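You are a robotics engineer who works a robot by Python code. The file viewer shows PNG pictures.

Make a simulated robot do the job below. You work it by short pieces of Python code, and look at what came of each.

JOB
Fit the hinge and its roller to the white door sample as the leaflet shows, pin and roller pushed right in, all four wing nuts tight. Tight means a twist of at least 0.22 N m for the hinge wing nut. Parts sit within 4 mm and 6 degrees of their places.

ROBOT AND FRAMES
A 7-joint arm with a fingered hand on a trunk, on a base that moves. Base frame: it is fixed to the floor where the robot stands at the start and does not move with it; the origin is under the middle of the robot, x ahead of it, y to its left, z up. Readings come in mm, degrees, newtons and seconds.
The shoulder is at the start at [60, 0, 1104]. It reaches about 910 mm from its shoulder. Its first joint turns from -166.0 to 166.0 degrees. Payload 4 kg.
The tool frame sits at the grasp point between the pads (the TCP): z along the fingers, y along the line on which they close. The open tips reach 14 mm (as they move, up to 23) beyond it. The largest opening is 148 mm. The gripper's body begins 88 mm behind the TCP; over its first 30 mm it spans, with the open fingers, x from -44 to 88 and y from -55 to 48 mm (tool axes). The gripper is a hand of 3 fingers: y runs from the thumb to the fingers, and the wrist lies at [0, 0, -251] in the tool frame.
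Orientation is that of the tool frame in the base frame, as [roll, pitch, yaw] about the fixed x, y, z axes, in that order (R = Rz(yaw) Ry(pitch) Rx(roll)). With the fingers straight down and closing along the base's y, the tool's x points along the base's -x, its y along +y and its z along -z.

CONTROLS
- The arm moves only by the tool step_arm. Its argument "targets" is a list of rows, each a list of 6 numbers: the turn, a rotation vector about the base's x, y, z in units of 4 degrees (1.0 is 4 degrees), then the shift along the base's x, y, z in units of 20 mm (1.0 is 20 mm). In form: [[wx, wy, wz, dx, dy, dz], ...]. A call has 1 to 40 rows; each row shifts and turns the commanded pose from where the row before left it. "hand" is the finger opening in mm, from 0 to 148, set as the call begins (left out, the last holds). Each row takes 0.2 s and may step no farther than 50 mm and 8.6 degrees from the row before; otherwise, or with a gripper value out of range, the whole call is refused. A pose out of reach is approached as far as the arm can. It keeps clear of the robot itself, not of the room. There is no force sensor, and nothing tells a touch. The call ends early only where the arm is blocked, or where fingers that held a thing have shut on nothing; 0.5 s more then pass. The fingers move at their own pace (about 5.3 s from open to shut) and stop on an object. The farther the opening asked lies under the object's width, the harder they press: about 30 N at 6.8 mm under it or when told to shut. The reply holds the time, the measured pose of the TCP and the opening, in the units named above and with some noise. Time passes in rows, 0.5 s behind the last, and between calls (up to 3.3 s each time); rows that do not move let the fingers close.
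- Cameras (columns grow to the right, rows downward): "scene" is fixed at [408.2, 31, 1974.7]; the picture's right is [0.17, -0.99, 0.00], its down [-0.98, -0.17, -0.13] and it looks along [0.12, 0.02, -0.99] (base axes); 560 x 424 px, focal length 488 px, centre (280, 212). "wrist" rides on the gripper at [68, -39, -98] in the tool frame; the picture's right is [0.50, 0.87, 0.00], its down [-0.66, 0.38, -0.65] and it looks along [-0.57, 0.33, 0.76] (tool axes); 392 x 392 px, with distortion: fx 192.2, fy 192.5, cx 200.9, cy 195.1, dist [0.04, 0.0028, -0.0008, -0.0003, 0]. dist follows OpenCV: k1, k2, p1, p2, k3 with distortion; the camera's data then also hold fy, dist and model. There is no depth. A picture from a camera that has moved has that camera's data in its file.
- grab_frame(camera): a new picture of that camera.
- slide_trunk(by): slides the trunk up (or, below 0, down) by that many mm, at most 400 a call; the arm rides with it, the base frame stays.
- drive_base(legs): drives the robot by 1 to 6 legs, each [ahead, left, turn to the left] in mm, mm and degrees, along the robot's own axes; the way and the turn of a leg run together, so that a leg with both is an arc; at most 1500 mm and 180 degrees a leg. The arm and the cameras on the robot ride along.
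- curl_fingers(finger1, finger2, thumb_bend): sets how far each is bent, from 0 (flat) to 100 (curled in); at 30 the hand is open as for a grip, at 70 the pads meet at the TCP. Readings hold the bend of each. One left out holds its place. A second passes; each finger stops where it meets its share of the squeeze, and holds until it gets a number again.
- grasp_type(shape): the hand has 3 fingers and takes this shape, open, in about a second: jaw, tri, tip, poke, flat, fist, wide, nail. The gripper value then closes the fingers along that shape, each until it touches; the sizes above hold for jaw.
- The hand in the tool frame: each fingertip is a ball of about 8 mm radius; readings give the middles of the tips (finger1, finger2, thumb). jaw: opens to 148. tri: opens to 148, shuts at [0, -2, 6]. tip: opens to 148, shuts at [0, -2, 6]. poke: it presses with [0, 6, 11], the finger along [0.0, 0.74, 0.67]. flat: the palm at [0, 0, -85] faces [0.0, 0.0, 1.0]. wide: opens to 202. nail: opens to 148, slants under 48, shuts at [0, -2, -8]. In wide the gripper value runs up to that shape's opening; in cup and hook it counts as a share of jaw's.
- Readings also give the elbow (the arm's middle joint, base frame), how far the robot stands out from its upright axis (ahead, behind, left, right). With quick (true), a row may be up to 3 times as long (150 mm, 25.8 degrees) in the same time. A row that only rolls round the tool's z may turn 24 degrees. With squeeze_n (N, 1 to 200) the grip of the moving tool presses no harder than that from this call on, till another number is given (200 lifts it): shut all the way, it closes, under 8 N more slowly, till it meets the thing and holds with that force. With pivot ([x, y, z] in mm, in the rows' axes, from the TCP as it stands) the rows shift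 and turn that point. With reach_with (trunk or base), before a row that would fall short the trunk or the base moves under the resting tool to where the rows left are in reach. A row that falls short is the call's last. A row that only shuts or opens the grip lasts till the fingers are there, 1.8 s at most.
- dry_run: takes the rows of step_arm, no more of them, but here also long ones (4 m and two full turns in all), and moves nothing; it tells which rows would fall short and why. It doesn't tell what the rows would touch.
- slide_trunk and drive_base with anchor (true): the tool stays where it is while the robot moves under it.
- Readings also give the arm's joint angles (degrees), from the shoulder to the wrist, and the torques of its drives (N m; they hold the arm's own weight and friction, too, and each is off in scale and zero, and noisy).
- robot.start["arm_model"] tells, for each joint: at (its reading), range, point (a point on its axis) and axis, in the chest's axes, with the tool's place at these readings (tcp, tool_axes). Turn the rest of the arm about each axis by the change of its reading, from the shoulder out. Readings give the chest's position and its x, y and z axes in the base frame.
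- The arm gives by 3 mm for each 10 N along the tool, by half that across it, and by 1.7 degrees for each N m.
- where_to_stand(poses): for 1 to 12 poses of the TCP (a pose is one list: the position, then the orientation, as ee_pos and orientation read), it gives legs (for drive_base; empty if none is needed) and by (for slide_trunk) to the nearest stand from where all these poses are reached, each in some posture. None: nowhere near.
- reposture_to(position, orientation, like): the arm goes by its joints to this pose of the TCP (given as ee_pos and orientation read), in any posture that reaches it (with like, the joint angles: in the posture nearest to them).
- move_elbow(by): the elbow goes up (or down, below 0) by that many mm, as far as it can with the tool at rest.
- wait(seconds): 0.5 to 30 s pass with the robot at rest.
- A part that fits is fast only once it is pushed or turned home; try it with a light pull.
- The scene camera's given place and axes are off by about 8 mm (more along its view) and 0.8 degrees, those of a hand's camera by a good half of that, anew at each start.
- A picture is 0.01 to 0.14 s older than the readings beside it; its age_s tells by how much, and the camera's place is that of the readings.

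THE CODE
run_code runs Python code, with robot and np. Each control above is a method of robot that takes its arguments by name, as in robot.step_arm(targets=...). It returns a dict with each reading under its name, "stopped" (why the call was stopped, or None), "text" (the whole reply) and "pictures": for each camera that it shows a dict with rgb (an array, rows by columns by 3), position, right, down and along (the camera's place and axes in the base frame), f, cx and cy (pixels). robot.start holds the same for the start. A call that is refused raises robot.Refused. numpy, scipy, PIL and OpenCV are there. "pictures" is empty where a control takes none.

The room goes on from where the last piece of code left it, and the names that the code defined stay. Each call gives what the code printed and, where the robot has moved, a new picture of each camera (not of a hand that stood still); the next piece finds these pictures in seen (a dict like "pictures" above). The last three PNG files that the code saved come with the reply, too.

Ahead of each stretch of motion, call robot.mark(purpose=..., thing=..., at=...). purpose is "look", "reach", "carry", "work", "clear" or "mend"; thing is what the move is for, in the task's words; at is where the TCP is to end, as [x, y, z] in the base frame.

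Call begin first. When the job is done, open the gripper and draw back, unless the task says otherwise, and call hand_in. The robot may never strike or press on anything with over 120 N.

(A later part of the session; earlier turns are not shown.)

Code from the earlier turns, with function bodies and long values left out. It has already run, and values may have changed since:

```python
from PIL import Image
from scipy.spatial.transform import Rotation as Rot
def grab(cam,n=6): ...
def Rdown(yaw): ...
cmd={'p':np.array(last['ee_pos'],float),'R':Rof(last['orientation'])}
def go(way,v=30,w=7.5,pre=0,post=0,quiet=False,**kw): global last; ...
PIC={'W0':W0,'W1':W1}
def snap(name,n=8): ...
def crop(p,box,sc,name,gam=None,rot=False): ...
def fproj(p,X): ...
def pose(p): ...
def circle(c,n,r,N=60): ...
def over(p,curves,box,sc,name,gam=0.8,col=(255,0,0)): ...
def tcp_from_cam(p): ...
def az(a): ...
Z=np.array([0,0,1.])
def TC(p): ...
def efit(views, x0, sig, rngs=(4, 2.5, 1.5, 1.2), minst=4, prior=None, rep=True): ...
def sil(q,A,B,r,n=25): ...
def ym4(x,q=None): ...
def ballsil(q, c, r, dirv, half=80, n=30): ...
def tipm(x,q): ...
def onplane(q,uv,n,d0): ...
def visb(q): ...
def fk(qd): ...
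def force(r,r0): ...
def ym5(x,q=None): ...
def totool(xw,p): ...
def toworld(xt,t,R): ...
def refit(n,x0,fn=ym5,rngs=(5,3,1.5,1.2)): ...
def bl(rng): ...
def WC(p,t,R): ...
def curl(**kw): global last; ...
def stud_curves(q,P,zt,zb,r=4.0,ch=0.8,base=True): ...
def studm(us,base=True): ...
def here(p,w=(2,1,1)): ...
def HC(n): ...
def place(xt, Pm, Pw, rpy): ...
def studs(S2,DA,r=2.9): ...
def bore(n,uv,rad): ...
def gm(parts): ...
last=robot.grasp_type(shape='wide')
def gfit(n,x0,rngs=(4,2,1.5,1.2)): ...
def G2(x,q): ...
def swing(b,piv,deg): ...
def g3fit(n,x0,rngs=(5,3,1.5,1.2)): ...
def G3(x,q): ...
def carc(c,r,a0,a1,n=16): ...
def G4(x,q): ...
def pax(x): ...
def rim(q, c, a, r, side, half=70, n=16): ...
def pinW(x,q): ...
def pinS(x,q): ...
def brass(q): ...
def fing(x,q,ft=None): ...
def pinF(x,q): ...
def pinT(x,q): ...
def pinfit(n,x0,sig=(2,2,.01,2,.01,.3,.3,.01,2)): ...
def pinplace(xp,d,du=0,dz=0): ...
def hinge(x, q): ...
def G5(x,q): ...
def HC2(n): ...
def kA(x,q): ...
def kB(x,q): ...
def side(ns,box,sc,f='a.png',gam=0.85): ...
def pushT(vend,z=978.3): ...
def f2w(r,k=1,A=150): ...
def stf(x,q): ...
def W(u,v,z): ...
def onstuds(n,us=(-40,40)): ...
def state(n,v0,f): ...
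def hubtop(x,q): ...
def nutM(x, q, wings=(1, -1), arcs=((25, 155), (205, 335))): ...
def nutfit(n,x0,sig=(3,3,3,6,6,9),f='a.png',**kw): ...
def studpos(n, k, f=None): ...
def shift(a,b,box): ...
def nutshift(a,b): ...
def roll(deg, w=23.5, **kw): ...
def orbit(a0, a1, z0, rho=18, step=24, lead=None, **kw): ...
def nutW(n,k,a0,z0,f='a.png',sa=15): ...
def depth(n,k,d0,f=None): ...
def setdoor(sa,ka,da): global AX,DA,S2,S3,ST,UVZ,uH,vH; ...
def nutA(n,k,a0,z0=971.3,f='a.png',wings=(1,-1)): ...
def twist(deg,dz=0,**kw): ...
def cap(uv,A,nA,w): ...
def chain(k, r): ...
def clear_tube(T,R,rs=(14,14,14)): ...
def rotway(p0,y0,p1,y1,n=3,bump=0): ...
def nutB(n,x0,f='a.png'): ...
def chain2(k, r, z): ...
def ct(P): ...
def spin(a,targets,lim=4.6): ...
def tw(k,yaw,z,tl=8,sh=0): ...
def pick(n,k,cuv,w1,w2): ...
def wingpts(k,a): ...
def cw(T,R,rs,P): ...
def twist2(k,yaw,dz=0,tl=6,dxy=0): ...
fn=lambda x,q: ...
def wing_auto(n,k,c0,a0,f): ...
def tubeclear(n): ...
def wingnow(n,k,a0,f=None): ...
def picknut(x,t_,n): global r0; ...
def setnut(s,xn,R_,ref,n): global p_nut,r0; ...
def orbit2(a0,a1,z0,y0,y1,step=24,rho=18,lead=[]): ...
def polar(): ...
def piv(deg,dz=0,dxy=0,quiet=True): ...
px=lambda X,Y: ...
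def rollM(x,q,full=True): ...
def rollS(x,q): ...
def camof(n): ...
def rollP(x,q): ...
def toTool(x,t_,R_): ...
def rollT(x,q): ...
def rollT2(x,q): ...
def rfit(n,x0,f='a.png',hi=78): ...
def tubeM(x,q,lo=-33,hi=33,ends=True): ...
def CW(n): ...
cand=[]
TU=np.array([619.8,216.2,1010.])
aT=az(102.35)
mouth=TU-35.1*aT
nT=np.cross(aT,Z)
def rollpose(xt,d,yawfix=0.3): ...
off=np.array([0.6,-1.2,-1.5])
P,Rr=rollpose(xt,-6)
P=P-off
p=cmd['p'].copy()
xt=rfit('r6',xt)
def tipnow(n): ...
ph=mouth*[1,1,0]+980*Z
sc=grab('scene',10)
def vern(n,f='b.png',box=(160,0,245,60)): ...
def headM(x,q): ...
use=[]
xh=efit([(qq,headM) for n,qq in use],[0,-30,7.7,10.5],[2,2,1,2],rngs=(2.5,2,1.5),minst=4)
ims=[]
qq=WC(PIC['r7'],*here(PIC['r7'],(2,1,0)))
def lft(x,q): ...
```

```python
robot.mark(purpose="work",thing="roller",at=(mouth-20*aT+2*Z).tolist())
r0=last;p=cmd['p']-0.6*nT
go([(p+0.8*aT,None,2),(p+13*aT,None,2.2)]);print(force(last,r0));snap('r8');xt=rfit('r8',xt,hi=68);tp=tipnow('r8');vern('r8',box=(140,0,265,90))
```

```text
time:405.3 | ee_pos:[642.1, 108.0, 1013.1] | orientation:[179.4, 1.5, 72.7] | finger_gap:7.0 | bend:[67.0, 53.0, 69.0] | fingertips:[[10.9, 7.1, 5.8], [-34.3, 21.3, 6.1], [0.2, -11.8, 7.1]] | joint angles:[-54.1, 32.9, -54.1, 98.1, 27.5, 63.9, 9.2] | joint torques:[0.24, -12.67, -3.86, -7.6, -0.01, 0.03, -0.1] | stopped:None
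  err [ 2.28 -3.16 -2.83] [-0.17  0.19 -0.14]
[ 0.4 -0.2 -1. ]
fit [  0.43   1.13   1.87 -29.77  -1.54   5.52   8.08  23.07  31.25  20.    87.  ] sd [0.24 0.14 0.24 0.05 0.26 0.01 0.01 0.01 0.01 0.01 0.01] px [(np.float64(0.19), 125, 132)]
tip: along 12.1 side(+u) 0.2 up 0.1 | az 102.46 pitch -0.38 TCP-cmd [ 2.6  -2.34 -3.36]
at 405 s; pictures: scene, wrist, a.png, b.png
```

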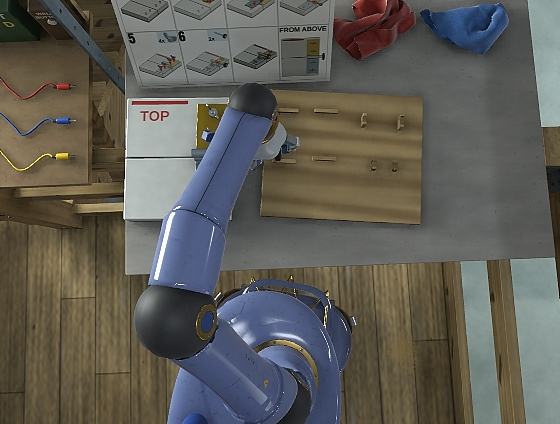

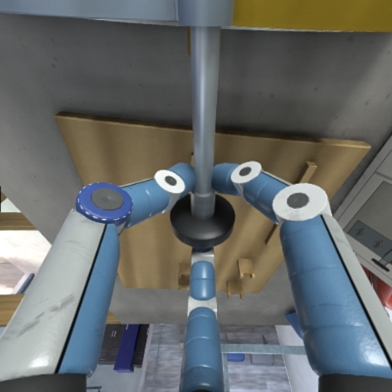

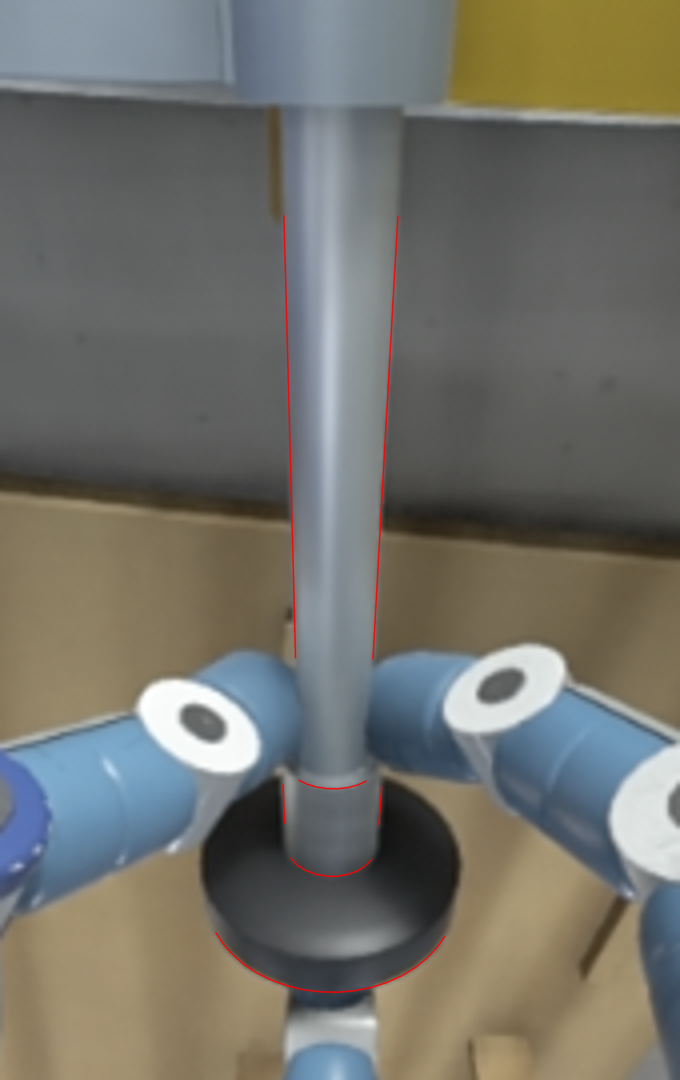

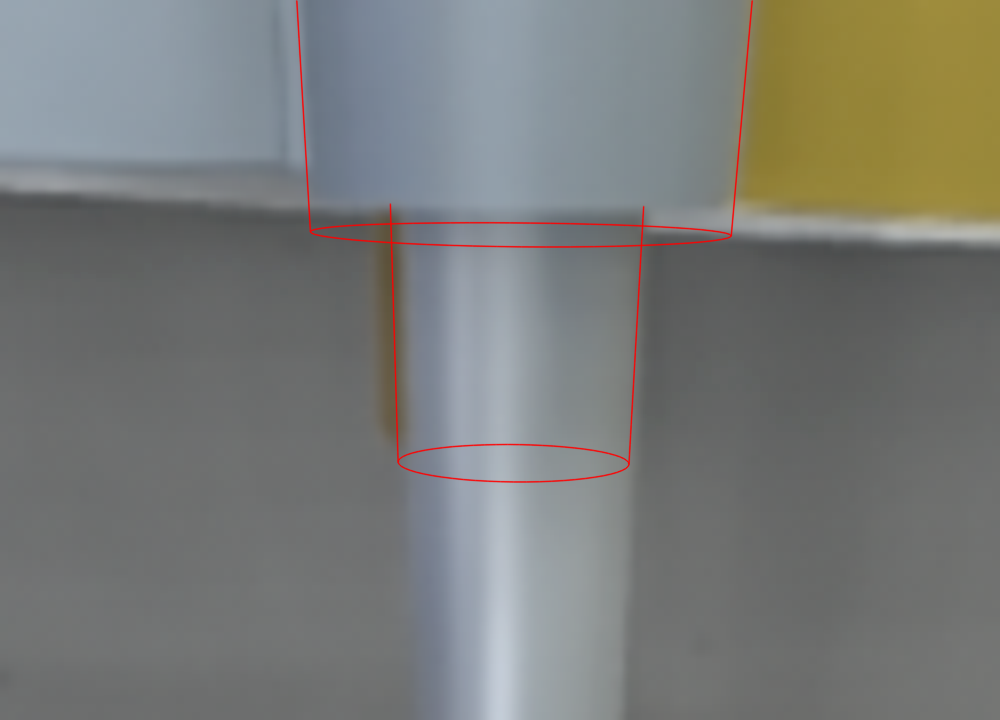

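```python
go([(cmd['p']+28*aT-0.2*nT,None,3.5)]);f=force(last,r0);print(f);snap('r9');xt9=rfit('r9',xt,hi=42);tipnow('r9')
if np.linalg.norm(f)<4:
    go([(cmd['p']+28*aT,None,3.5)]);f=force(last,r0);print(f);snap('r9');tipnow('r9')
vern('r9',box=(100,0,300,260))
```

```text
time:407.4 | ee_pos:[635.4, 136.1, 1013.0] | orientation:[179.3, 1.5, 72.7] | finger_gap:7.0 | bend:[67.0, 53.0, 69.0] | fingertips:[[10.9, 7.1, 5.8], [-34.3, 21.3, 6.1], [0.2, -11.8, 7.1]] | joint angles:[-57.0, 33.0, -53.5, 97.6, 27.3, 64.1, 12.9] | joint torques:[0.37, -12.69, -3.7, -7.69, -0.04, -0.01, -0.05] | stopped:None
  err [ 1.77 -2.37 -2.93] [-0.2   0.1  -0.14]
[ 0.2 -0.  -0.9]
fit [  0.37   1.19   1.98 -29.67  -1.55   5.51   8.08  23.07  31.25  20.    87.  ] sd [0.33 0.2  0.36 0.09 0.41 0.01 0.01 0.01 0.01 0.01 0.01] px [(np.float64(0.19), 129, 132)]
tip: along 40.6 side(+u) 0.1 up -0.2 | az 102.46 pitch -0.39 TCP-cmd [ 2.62 -1.88 -3.62]
time:409.4 | ee_pos:[629.0, 162.4, 1012.0] | orientation:[179.4, 1.5, 72.7] | finger_gap:7.1 | bend:[67.0, 53.0, 69.0] | fingertips:[[10.6, 8.5, 5.6], [-34.3, 21.3, 6.1], [0.3, -11.0, 7.6]] | joint angles:[-59.8, 33.3, -52.9, 97.0, 27.2, 64.4, 16.5] | joint torques:[0.44, -13.32, -3.77, -7.95, 0.02, 0.08, -0.1] | stopped:None
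  err [ 1.36 -3.42 -3.93] [-0.17  0.19 -0.14]
[ 0.6 -0.3 -2.3]
tip: along 67.7 side(+u) -0.5 up -0.7 | az 102.46 pitch -0.35 TCP-cmd [ 2.28 -2.81 -4.19]
at 409 s; pictures: scene, wrist, a.png, b.png
```

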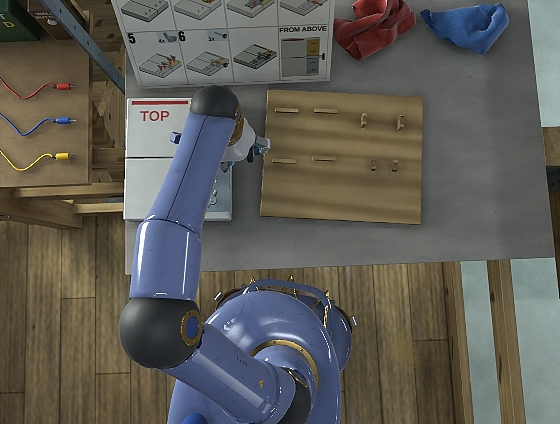

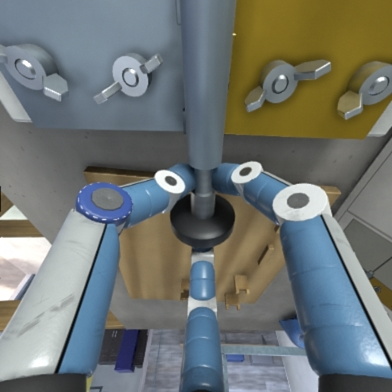

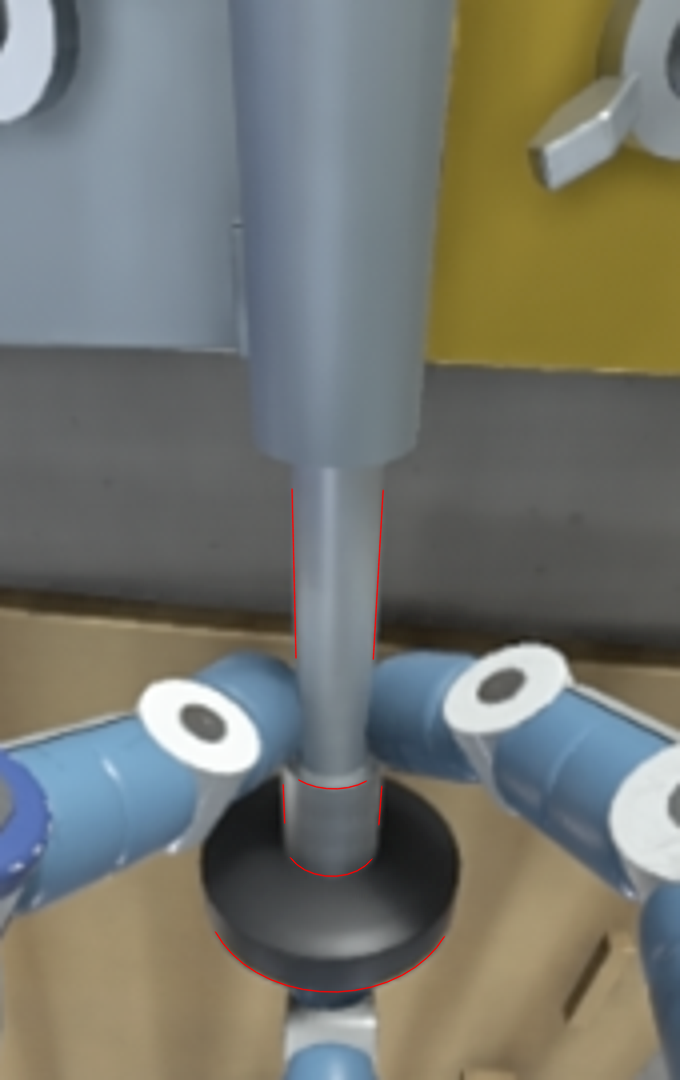

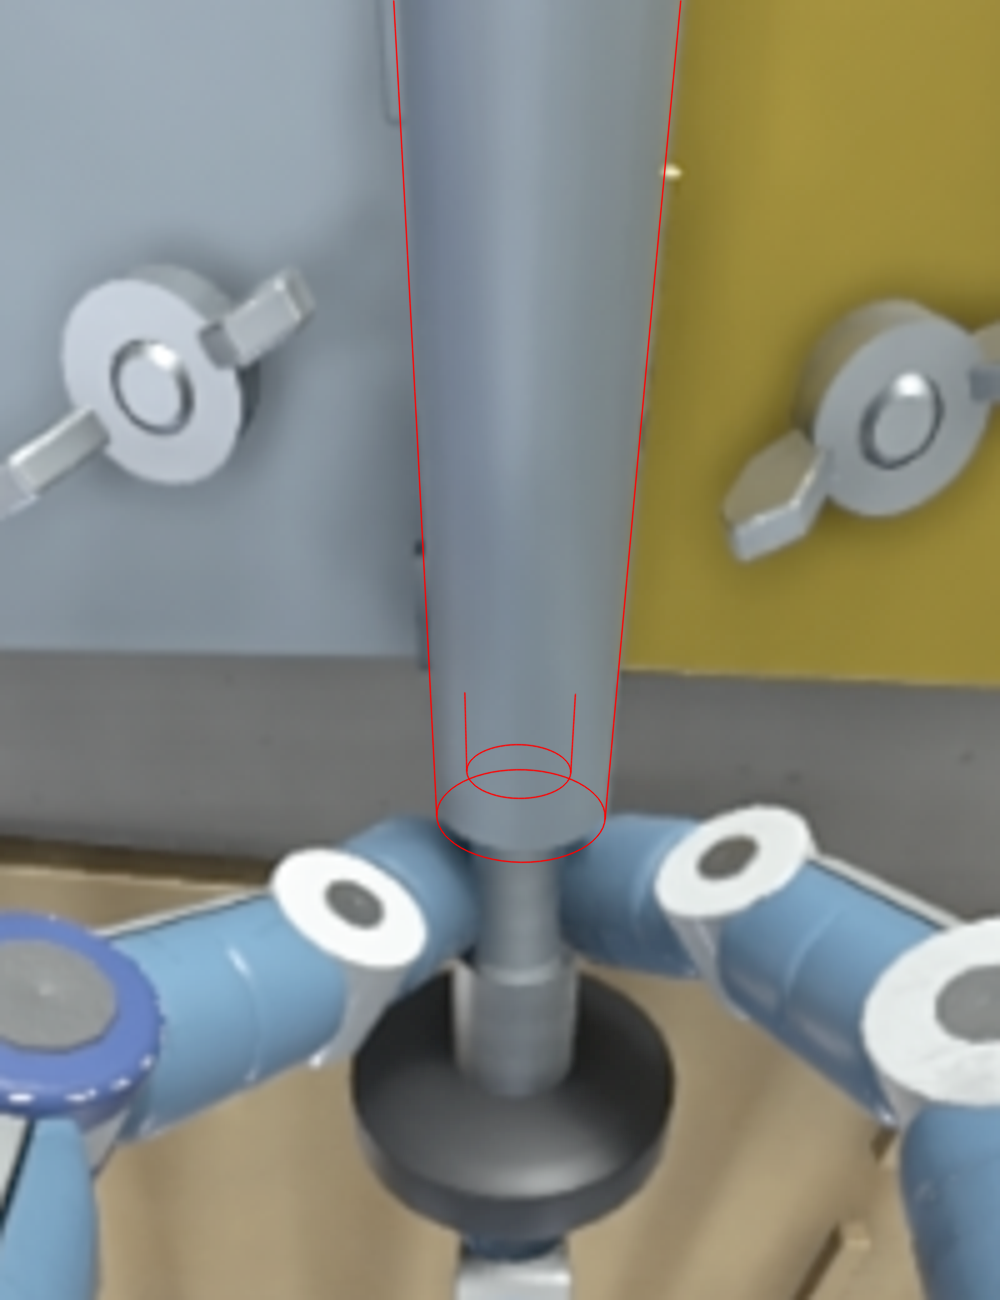

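```python
robot.mark(purpose="work",thing="roller",at=(mouth+2*aT+2*Z).tolist())
curl(finger1=60,thumb_bend=61);print(force(last,r0));r0=last
def gap(n,f='b.png'):
    global xt
    qt=TC(PIC[n])
    def fn(x,q):
        a=pax(x);c=x[:3]
        return sil(q,c-4*a,c-15*a,8.08,8)+[rim(q,c-31.25*a,a,23.07,1,60,18),rim(q,c-20*a,a,8.08,1,60,10),rim(q,c+x[5]*a,a,9.5,1,65,14)]+sil(q,c+(x[5]+3)*a,c+(x[5]+55)*a,9.5,30)
    t_,R_=here(PIC[n],(2,1,0));g=max(((mouth+1.5*aT-t_)@R_-xt[:3])@pax(xt),0)
    x=efit([(qt,fn)],np.r_[xt[:5],g],[3,3,1,2,1,3],rngs=(3.5,2,1.5,1.2),minst=3);over(qt,fn(x,qt),(140,130,265,265),8,f);xt=np.r_[x[:5],xt[5:]];return x[5]
go([(cmd['p']+17*aT+0.5*Z+0.3*nT,None,3)],squeeze_n=40);print(force(last,r0));snap('r10');xt[:3]+=2*pax(xt);print(gap('r10'))
```

```text
time:410.7 | ee_pos:[627.4, 162.3, 1012.2] | orientation:[179.2, 1.5, 72.7] | finger_gap:30.5 | bend:[60.0, 53.0, 60.0] | fingertips:[[22.0, 14.3, 6.6], [-32.1, 21.4, 5.0], [-0.2, -26.6, 5.9]] | joint angles:[-59.9, 33.1, -53.0, 97.1, 27.1, 64.3, 16.5] | joint torques:[0.76, -12.11, -3.06, -7.33, 0.05, 0.06, -0.03] | stopped:None
[ 0.5 -0.3  0.9]
time:412.4 | ee_pos:[626.8, 180.9, 1012.7] | orientation:[179.2, 1.5, 72.7] | finger_gap:28.9 | bend:[60.0, 52.0, 61.0] | fingertips:[[23.4, 13.0, 6.2], [-35.0, 19.4, 8.3], [0.6, -25.0, 5.7]] | joint angles:[-61.2, 33.7, -52.4, 95.9, 27.2, 64.9, 18.8] | joint torques:[0.54, -13.09, -3.35, -6.95, 0.07, -0.01, -0.07] | stopped:None
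  err [ 2.5  -1.59 -3.73] [-0.23  0.   -0.14]
[-0.2 -0.1 -0.5]
fit [ -1.78   2.23   3.78 -29.68  -2.29   4.57] sd [0.67 0.39 0.44 0.08 0.57 0.56] px [(np.float64(0.3), 99, 118)]
4.572993391316761
at 412 s; pictures: scene, wrist, b.png
```

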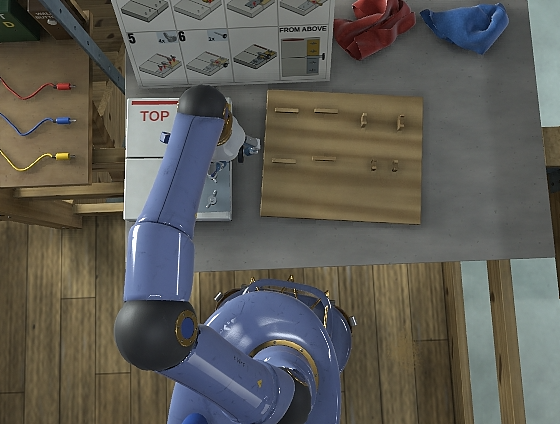

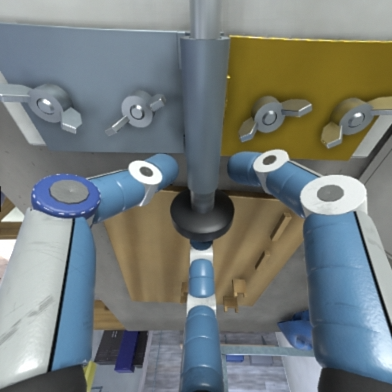

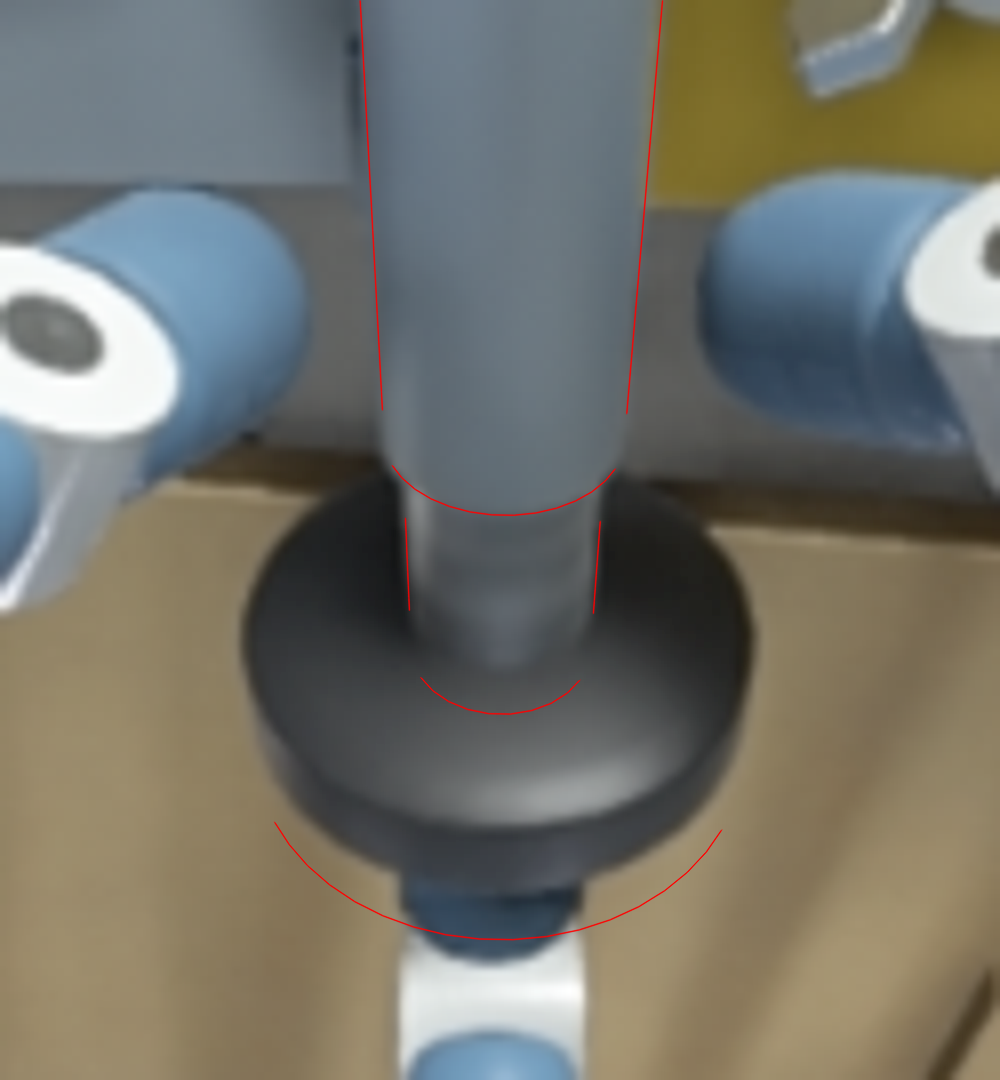

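```python
xt=np.r_[3.2,-0.6,3.0,-29.7,-1.5,xt[5:]];g=gap('r10');print(g)
rr=[]
for i in range(3):
    go([(cmd['p']+2.6*aT,None,1.4)],quiet=True);f=force(last,r0);n='r11_%d'%i;snap(n);xt[:3]-=1.5*pax(xt);g=gap(n);print(f,last['fingertips'][1],last['ee_pos'],g)
    if -f@aT>6: break
```

```text
fit [  3.26  -0.67   4.22 -29.63  -3.25  -1.74] sd [0.48 0.28 0.3  0.07 0.44 0.41] px [(np.float64(0.28), 111, 118)]
-1.7434781368492904
fit [  2.82   0.18   2.86 -29.68  -3.21  -1.18] sd [0.4  0.23 0.25 0.06 0.34 0.34] px [(np.float64(0.22), 115, 118)]
[ 1.  -3.4 -1.7] [-32.7, 19.1, 5.4] [625.8, 180.4, 1012.6] -1.1780627003692694
fit [ -0.16   2.04   3.83 -29.58  -3.12  -1.14] sd [0.42 0.24 0.27 0.07 0.37 0.36] px [(np.float64(0.24), 111, 118)]
[ 0.4 -2.8 -1. ] [-36.6, 21.1, 5.8] [624.0, 183.6, 1012.9] -1.1369968620424844
fit [ -0.16   2.13   4.94 -29.78  -3.93  -0.98] sd [0.4  0.23 0.27 0.07 0.37 0.34] px [(np.float64(0.22), 109, 118)]
[ 1.6 -8.7  0.9] [-35.3, 20.8, 8.6] [624.1, 184.0, 1013.7] -0.9751090767673692
at 415 s; pictures: scene, wrist, b.png
```

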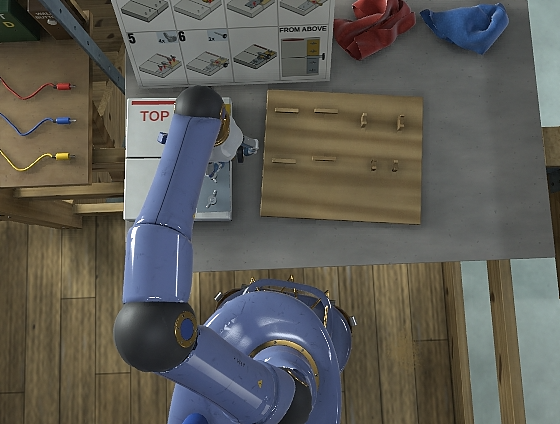

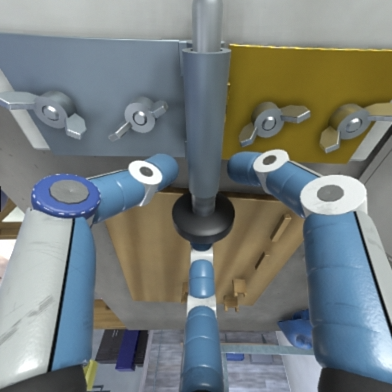

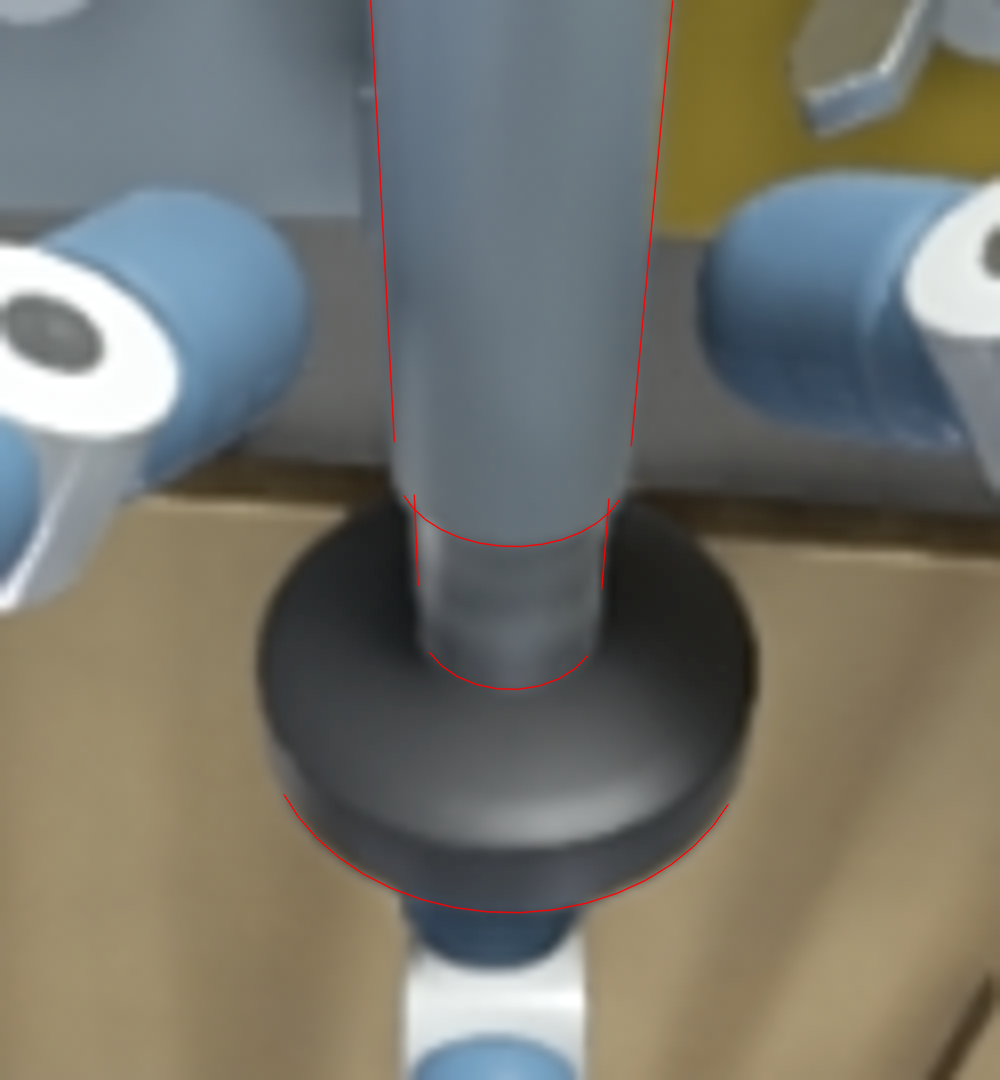

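```python
go([(cmd['p']+1.4*aT,None,1.4)],quiet=True);print(force(last,r0),last['fingertips'][1],last['ee_pos']);snap('r12');print(gap('r12'))
Phome=cmd['p'].copy();sh0=xt[:3]@pax(xt);print('shoulder at',sh0)
robot.mark(purpose="work",thing="roller",at=(mouth-26*aT+2*Z).tolist())
go([(Phome-27*aT-0.5*Z,None,7)],quiet=True);print(force(last,r0),last['fingertips'],last['ee_pos'])
snap('r13');xt[:3]+=23.5*pax(xt);print(gap('r13'),xt[:3]@pax(xt))
crop(PIC['r13'],(130,90,280,250),7,'a.png',0.8)
```

```text
[  2.1 -10.9   1.5] [-35.0, 20.6, 7.0] [623.7, 183.7, 1013.5]
fit [  0.39   2.31   4.56 -29.83  -3.92  -0.99] sd [0.39 0.23 0.25 0.07 0.34 0.33] px [(np.float64(0.23), 114, 118)]
-0.9880001671095375
shoulder at -1.1158407499007355
[-0.2  0.5 -0.6] [[23.4, 13.0, 6.2], [-34.9, 20.0, 6.2], [0.6, -25.0, 5.7]] [628.1, 163.2, 1013.1]
fit [ 17.79  -7.11   3.75 -29.65  -3.89  -0.45] sd [0.28 0.16 0.22 0.06 0.31 0.25] px [(np.float64(0.19), 111, 118)]
-0.44539836268787797 18.679058589646527
at 417 s; pictures: scene, wrist, b.png, a.png
```

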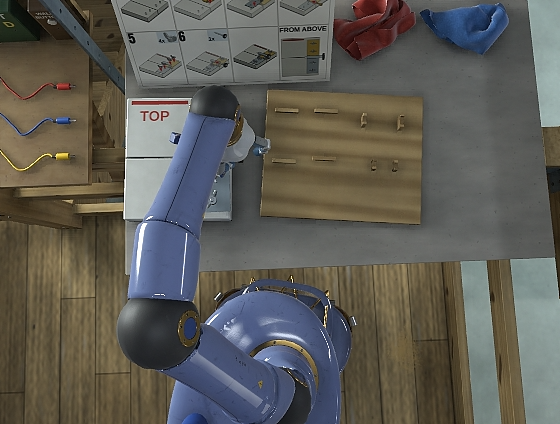

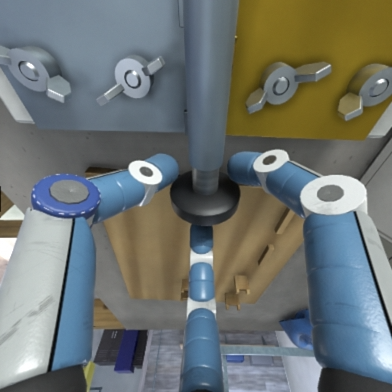

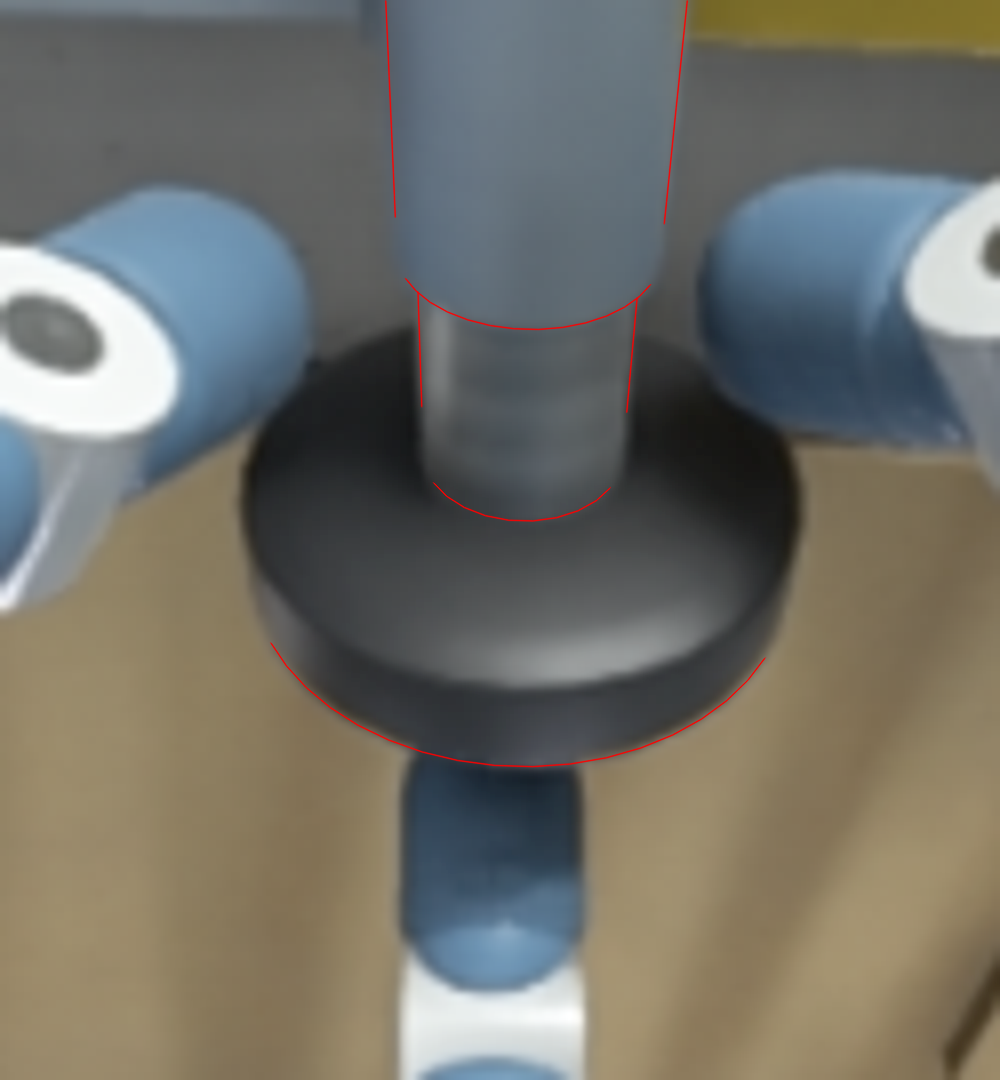

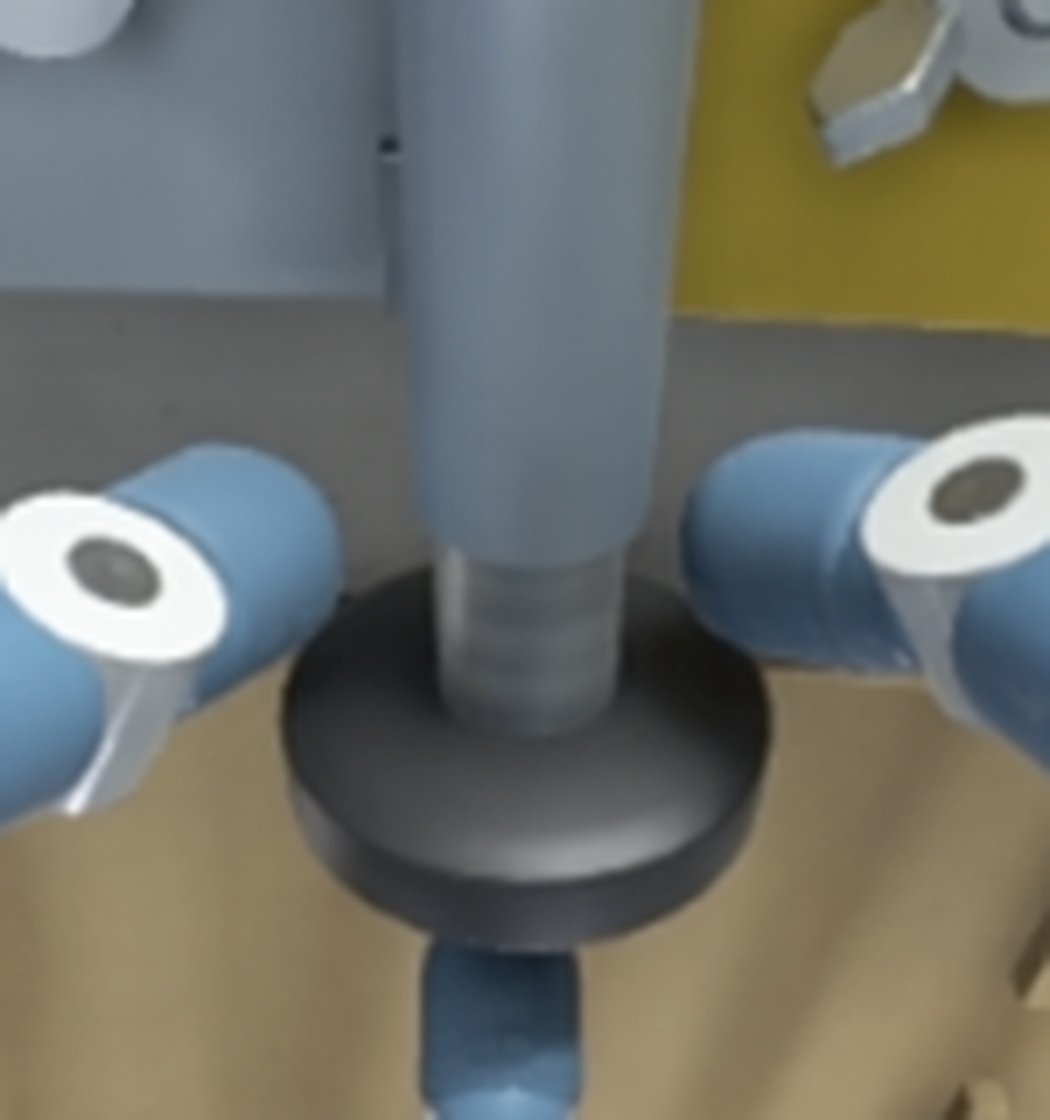

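```python
r0=last
go([(cmd['p']-12*aT,None,2.5)],quiet=True);print(force(last,r0),last['fingertips'],last['ee_pos'])
snap('r14');xt[:3]+=9*pax(xt);print(gap('r14'),xt[:3]@pax(xt))
crop(PIC['r14'],(130,80,280,240),7,'a.png',0.8)
```

```text
[-0.   0.4 -0.5] [[22.9, 14.2, 4.6], [-33.3, 19.1, 6.1], [0.6, -25.0, 5.7]] [630.9, 150.0, 1011.5]
fit [ 24.69 -10.84   2.95 -29.72  -3.75   4.82] sd [0.29 0.18 0.24 0.06 0.33 0.29] px [(np.float64(0.21), 103, 118)]
4.8249961112102495 26.568931996572477
at 419 s; pictures: scene, wrist, b.png, a.png
```

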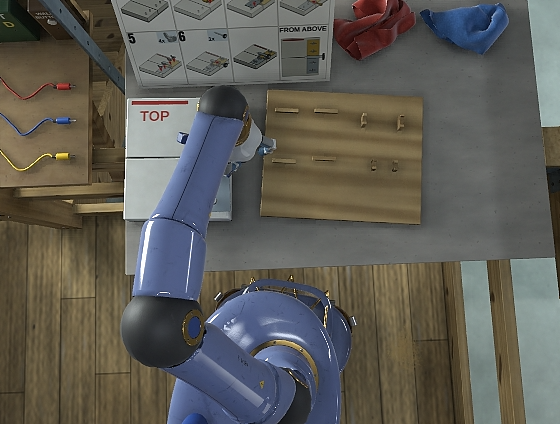

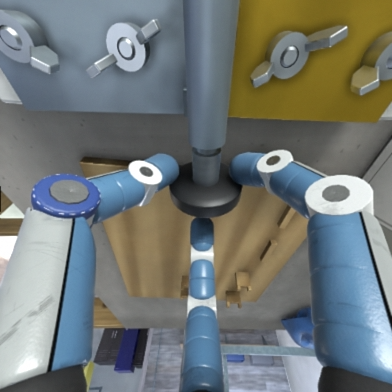

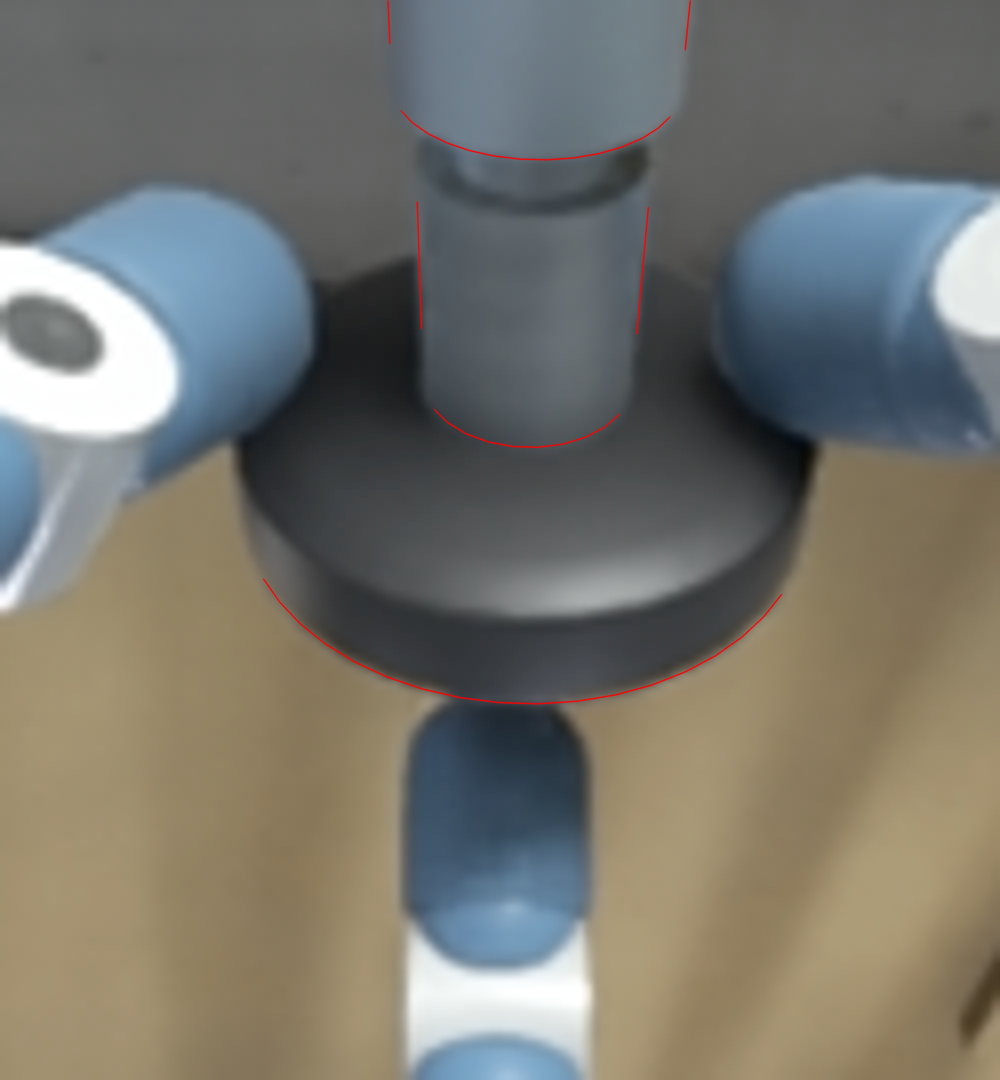

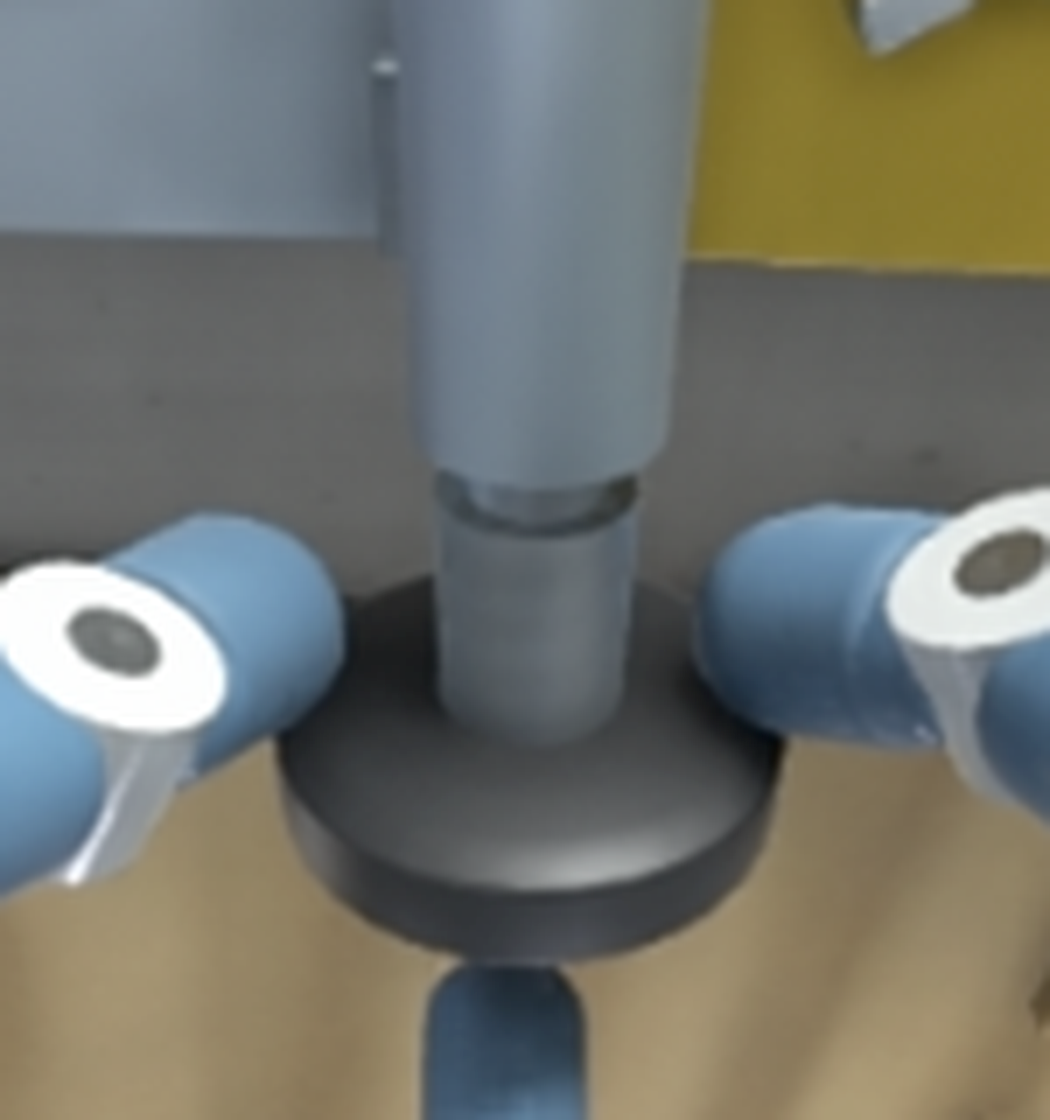

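```python
robot.mark(purpose="work",thing="roller",at=(mouth+2*aT+2*Z).tolist())
go([(Phome-15*aT+0.6*nT,None,9),(Phome-7*aT+0.6*nT,None,2.7),(Phome+0.6*nT+0.5*aT,None,1.9)],quiet=True);print(force(last,r0),last['fingertips'],last['ee_pos'])
snap('r15');xt=np.r_[0.4,1.8,4.3,-29.8,-3.7,xt[5:]];print(gap('r15'),xt[:3]@pax(xt))
```

```text
[  1.7 -11.2  -0.1] [[22.7, 13.2, 5.9], [-36.1, 20.5, 5.8], [0.6, -25.0, 5.7]] [624.7, 184.3, 1013.1]
fit [ -0.23   1.54   4.24 -29.81  -3.62  -1.11] sd [0.41 0.24 0.27 0.07 0.36 0.35] px [(np.float64(0.24), 108, 118)]
-1.1127685434024313 -1.2362191277670473
at 421 s; pictures: scene, wrist, b.png
```

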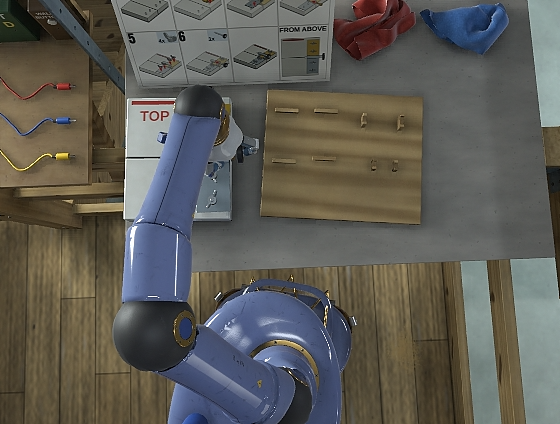

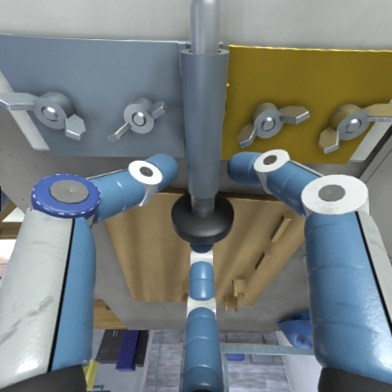

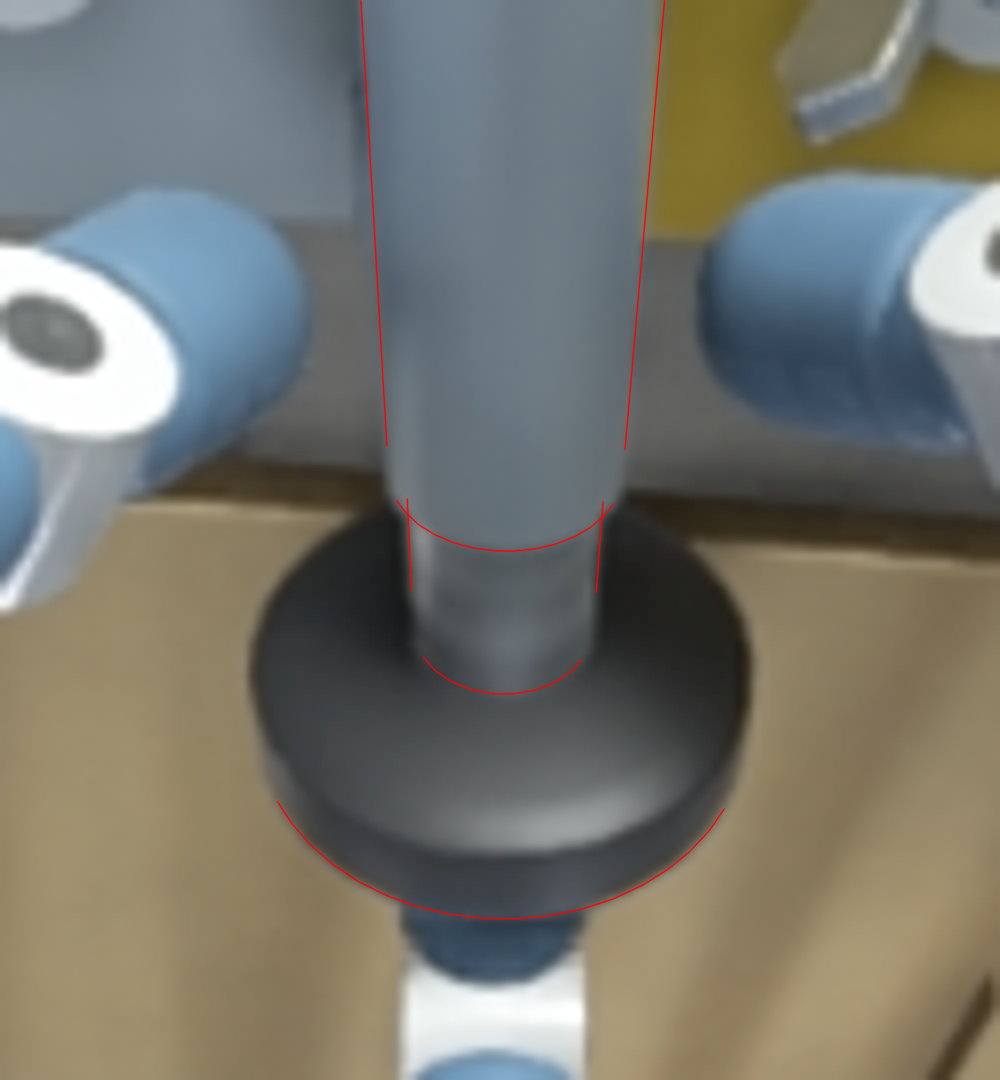

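```python
p=cmd['p'].copy();A=p-17*aT;B=A+62*Z-70*nT
robot.mark(purpose="clear",thing="roller",at=[520,0,1160])
go([(A,None,5),(A+14*Z,None,7),(A+48*Z,None,17),(B,Rdown(72),24)])
snap('f1');crop(PIC['f1'],(180,0,392,212),5,'a.png',0.8)
qq=WC(PIC['f1'],*here(PIC['f1'],(2,1,0)))
xq=efit([(qq,tubeM)],np.r_[TU,102.35,0,9.5,35.1],[2,2,.5,1,.01,.01,.01],rngs=(3,2,1.5),minst=3)
m=xq[:3]-35.1*pax(xq);a=pax(xq);ph=m+xh[0]*nT+xh[1]*Z
c=fproj(qq,m[None]-10*Z)[0].round().astype(int)
over(qq,tubeM(xq,qq)+[rim(qq,m-20*a,a,8.08,1,70),rim(qq,m-31.25*a,a,23.07,1,70),rim(qq,ph-12*a,a,7.0,1,70)],(c[0]-50,c[1]-50,c[0]+50,c[1]+55),10,'b.png',0.7)
```

```text
time:423.7 | ee_pos:[560.7, 157.7, 1073.9] | orientation:[179.7, 0.1, 71.6] | finger_gap:29.1 | bend:[60.0, 54.0, 61.0] | fingertips:[[22.7, 13.2, 5.9], [-31.4, 18.9, 6.7], [0.6, -25.0, 5.7]] | joint angles:[-75.6, 16.6, -61.4, 105.9, 15.6, 66.5, 27.3] | joint torques:[0.3, -8.13, -1.94, -7.63, -0.01, -0.02, -0.15] | stopped:None
  err [ 2.63 -2.82 -4.53] [-0.19 -0.25 -0.4 ]
fit [ 620.11  216.07 1010.03  102.24    0.      9.52   35.1 ] sd [0.12 0.05 0.26 0.12 0.01 0.03 0.01] px [(np.float64(0.34), 99, 108)]
at 424 s; pictures: scene, wrist, a.png, b.png
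```

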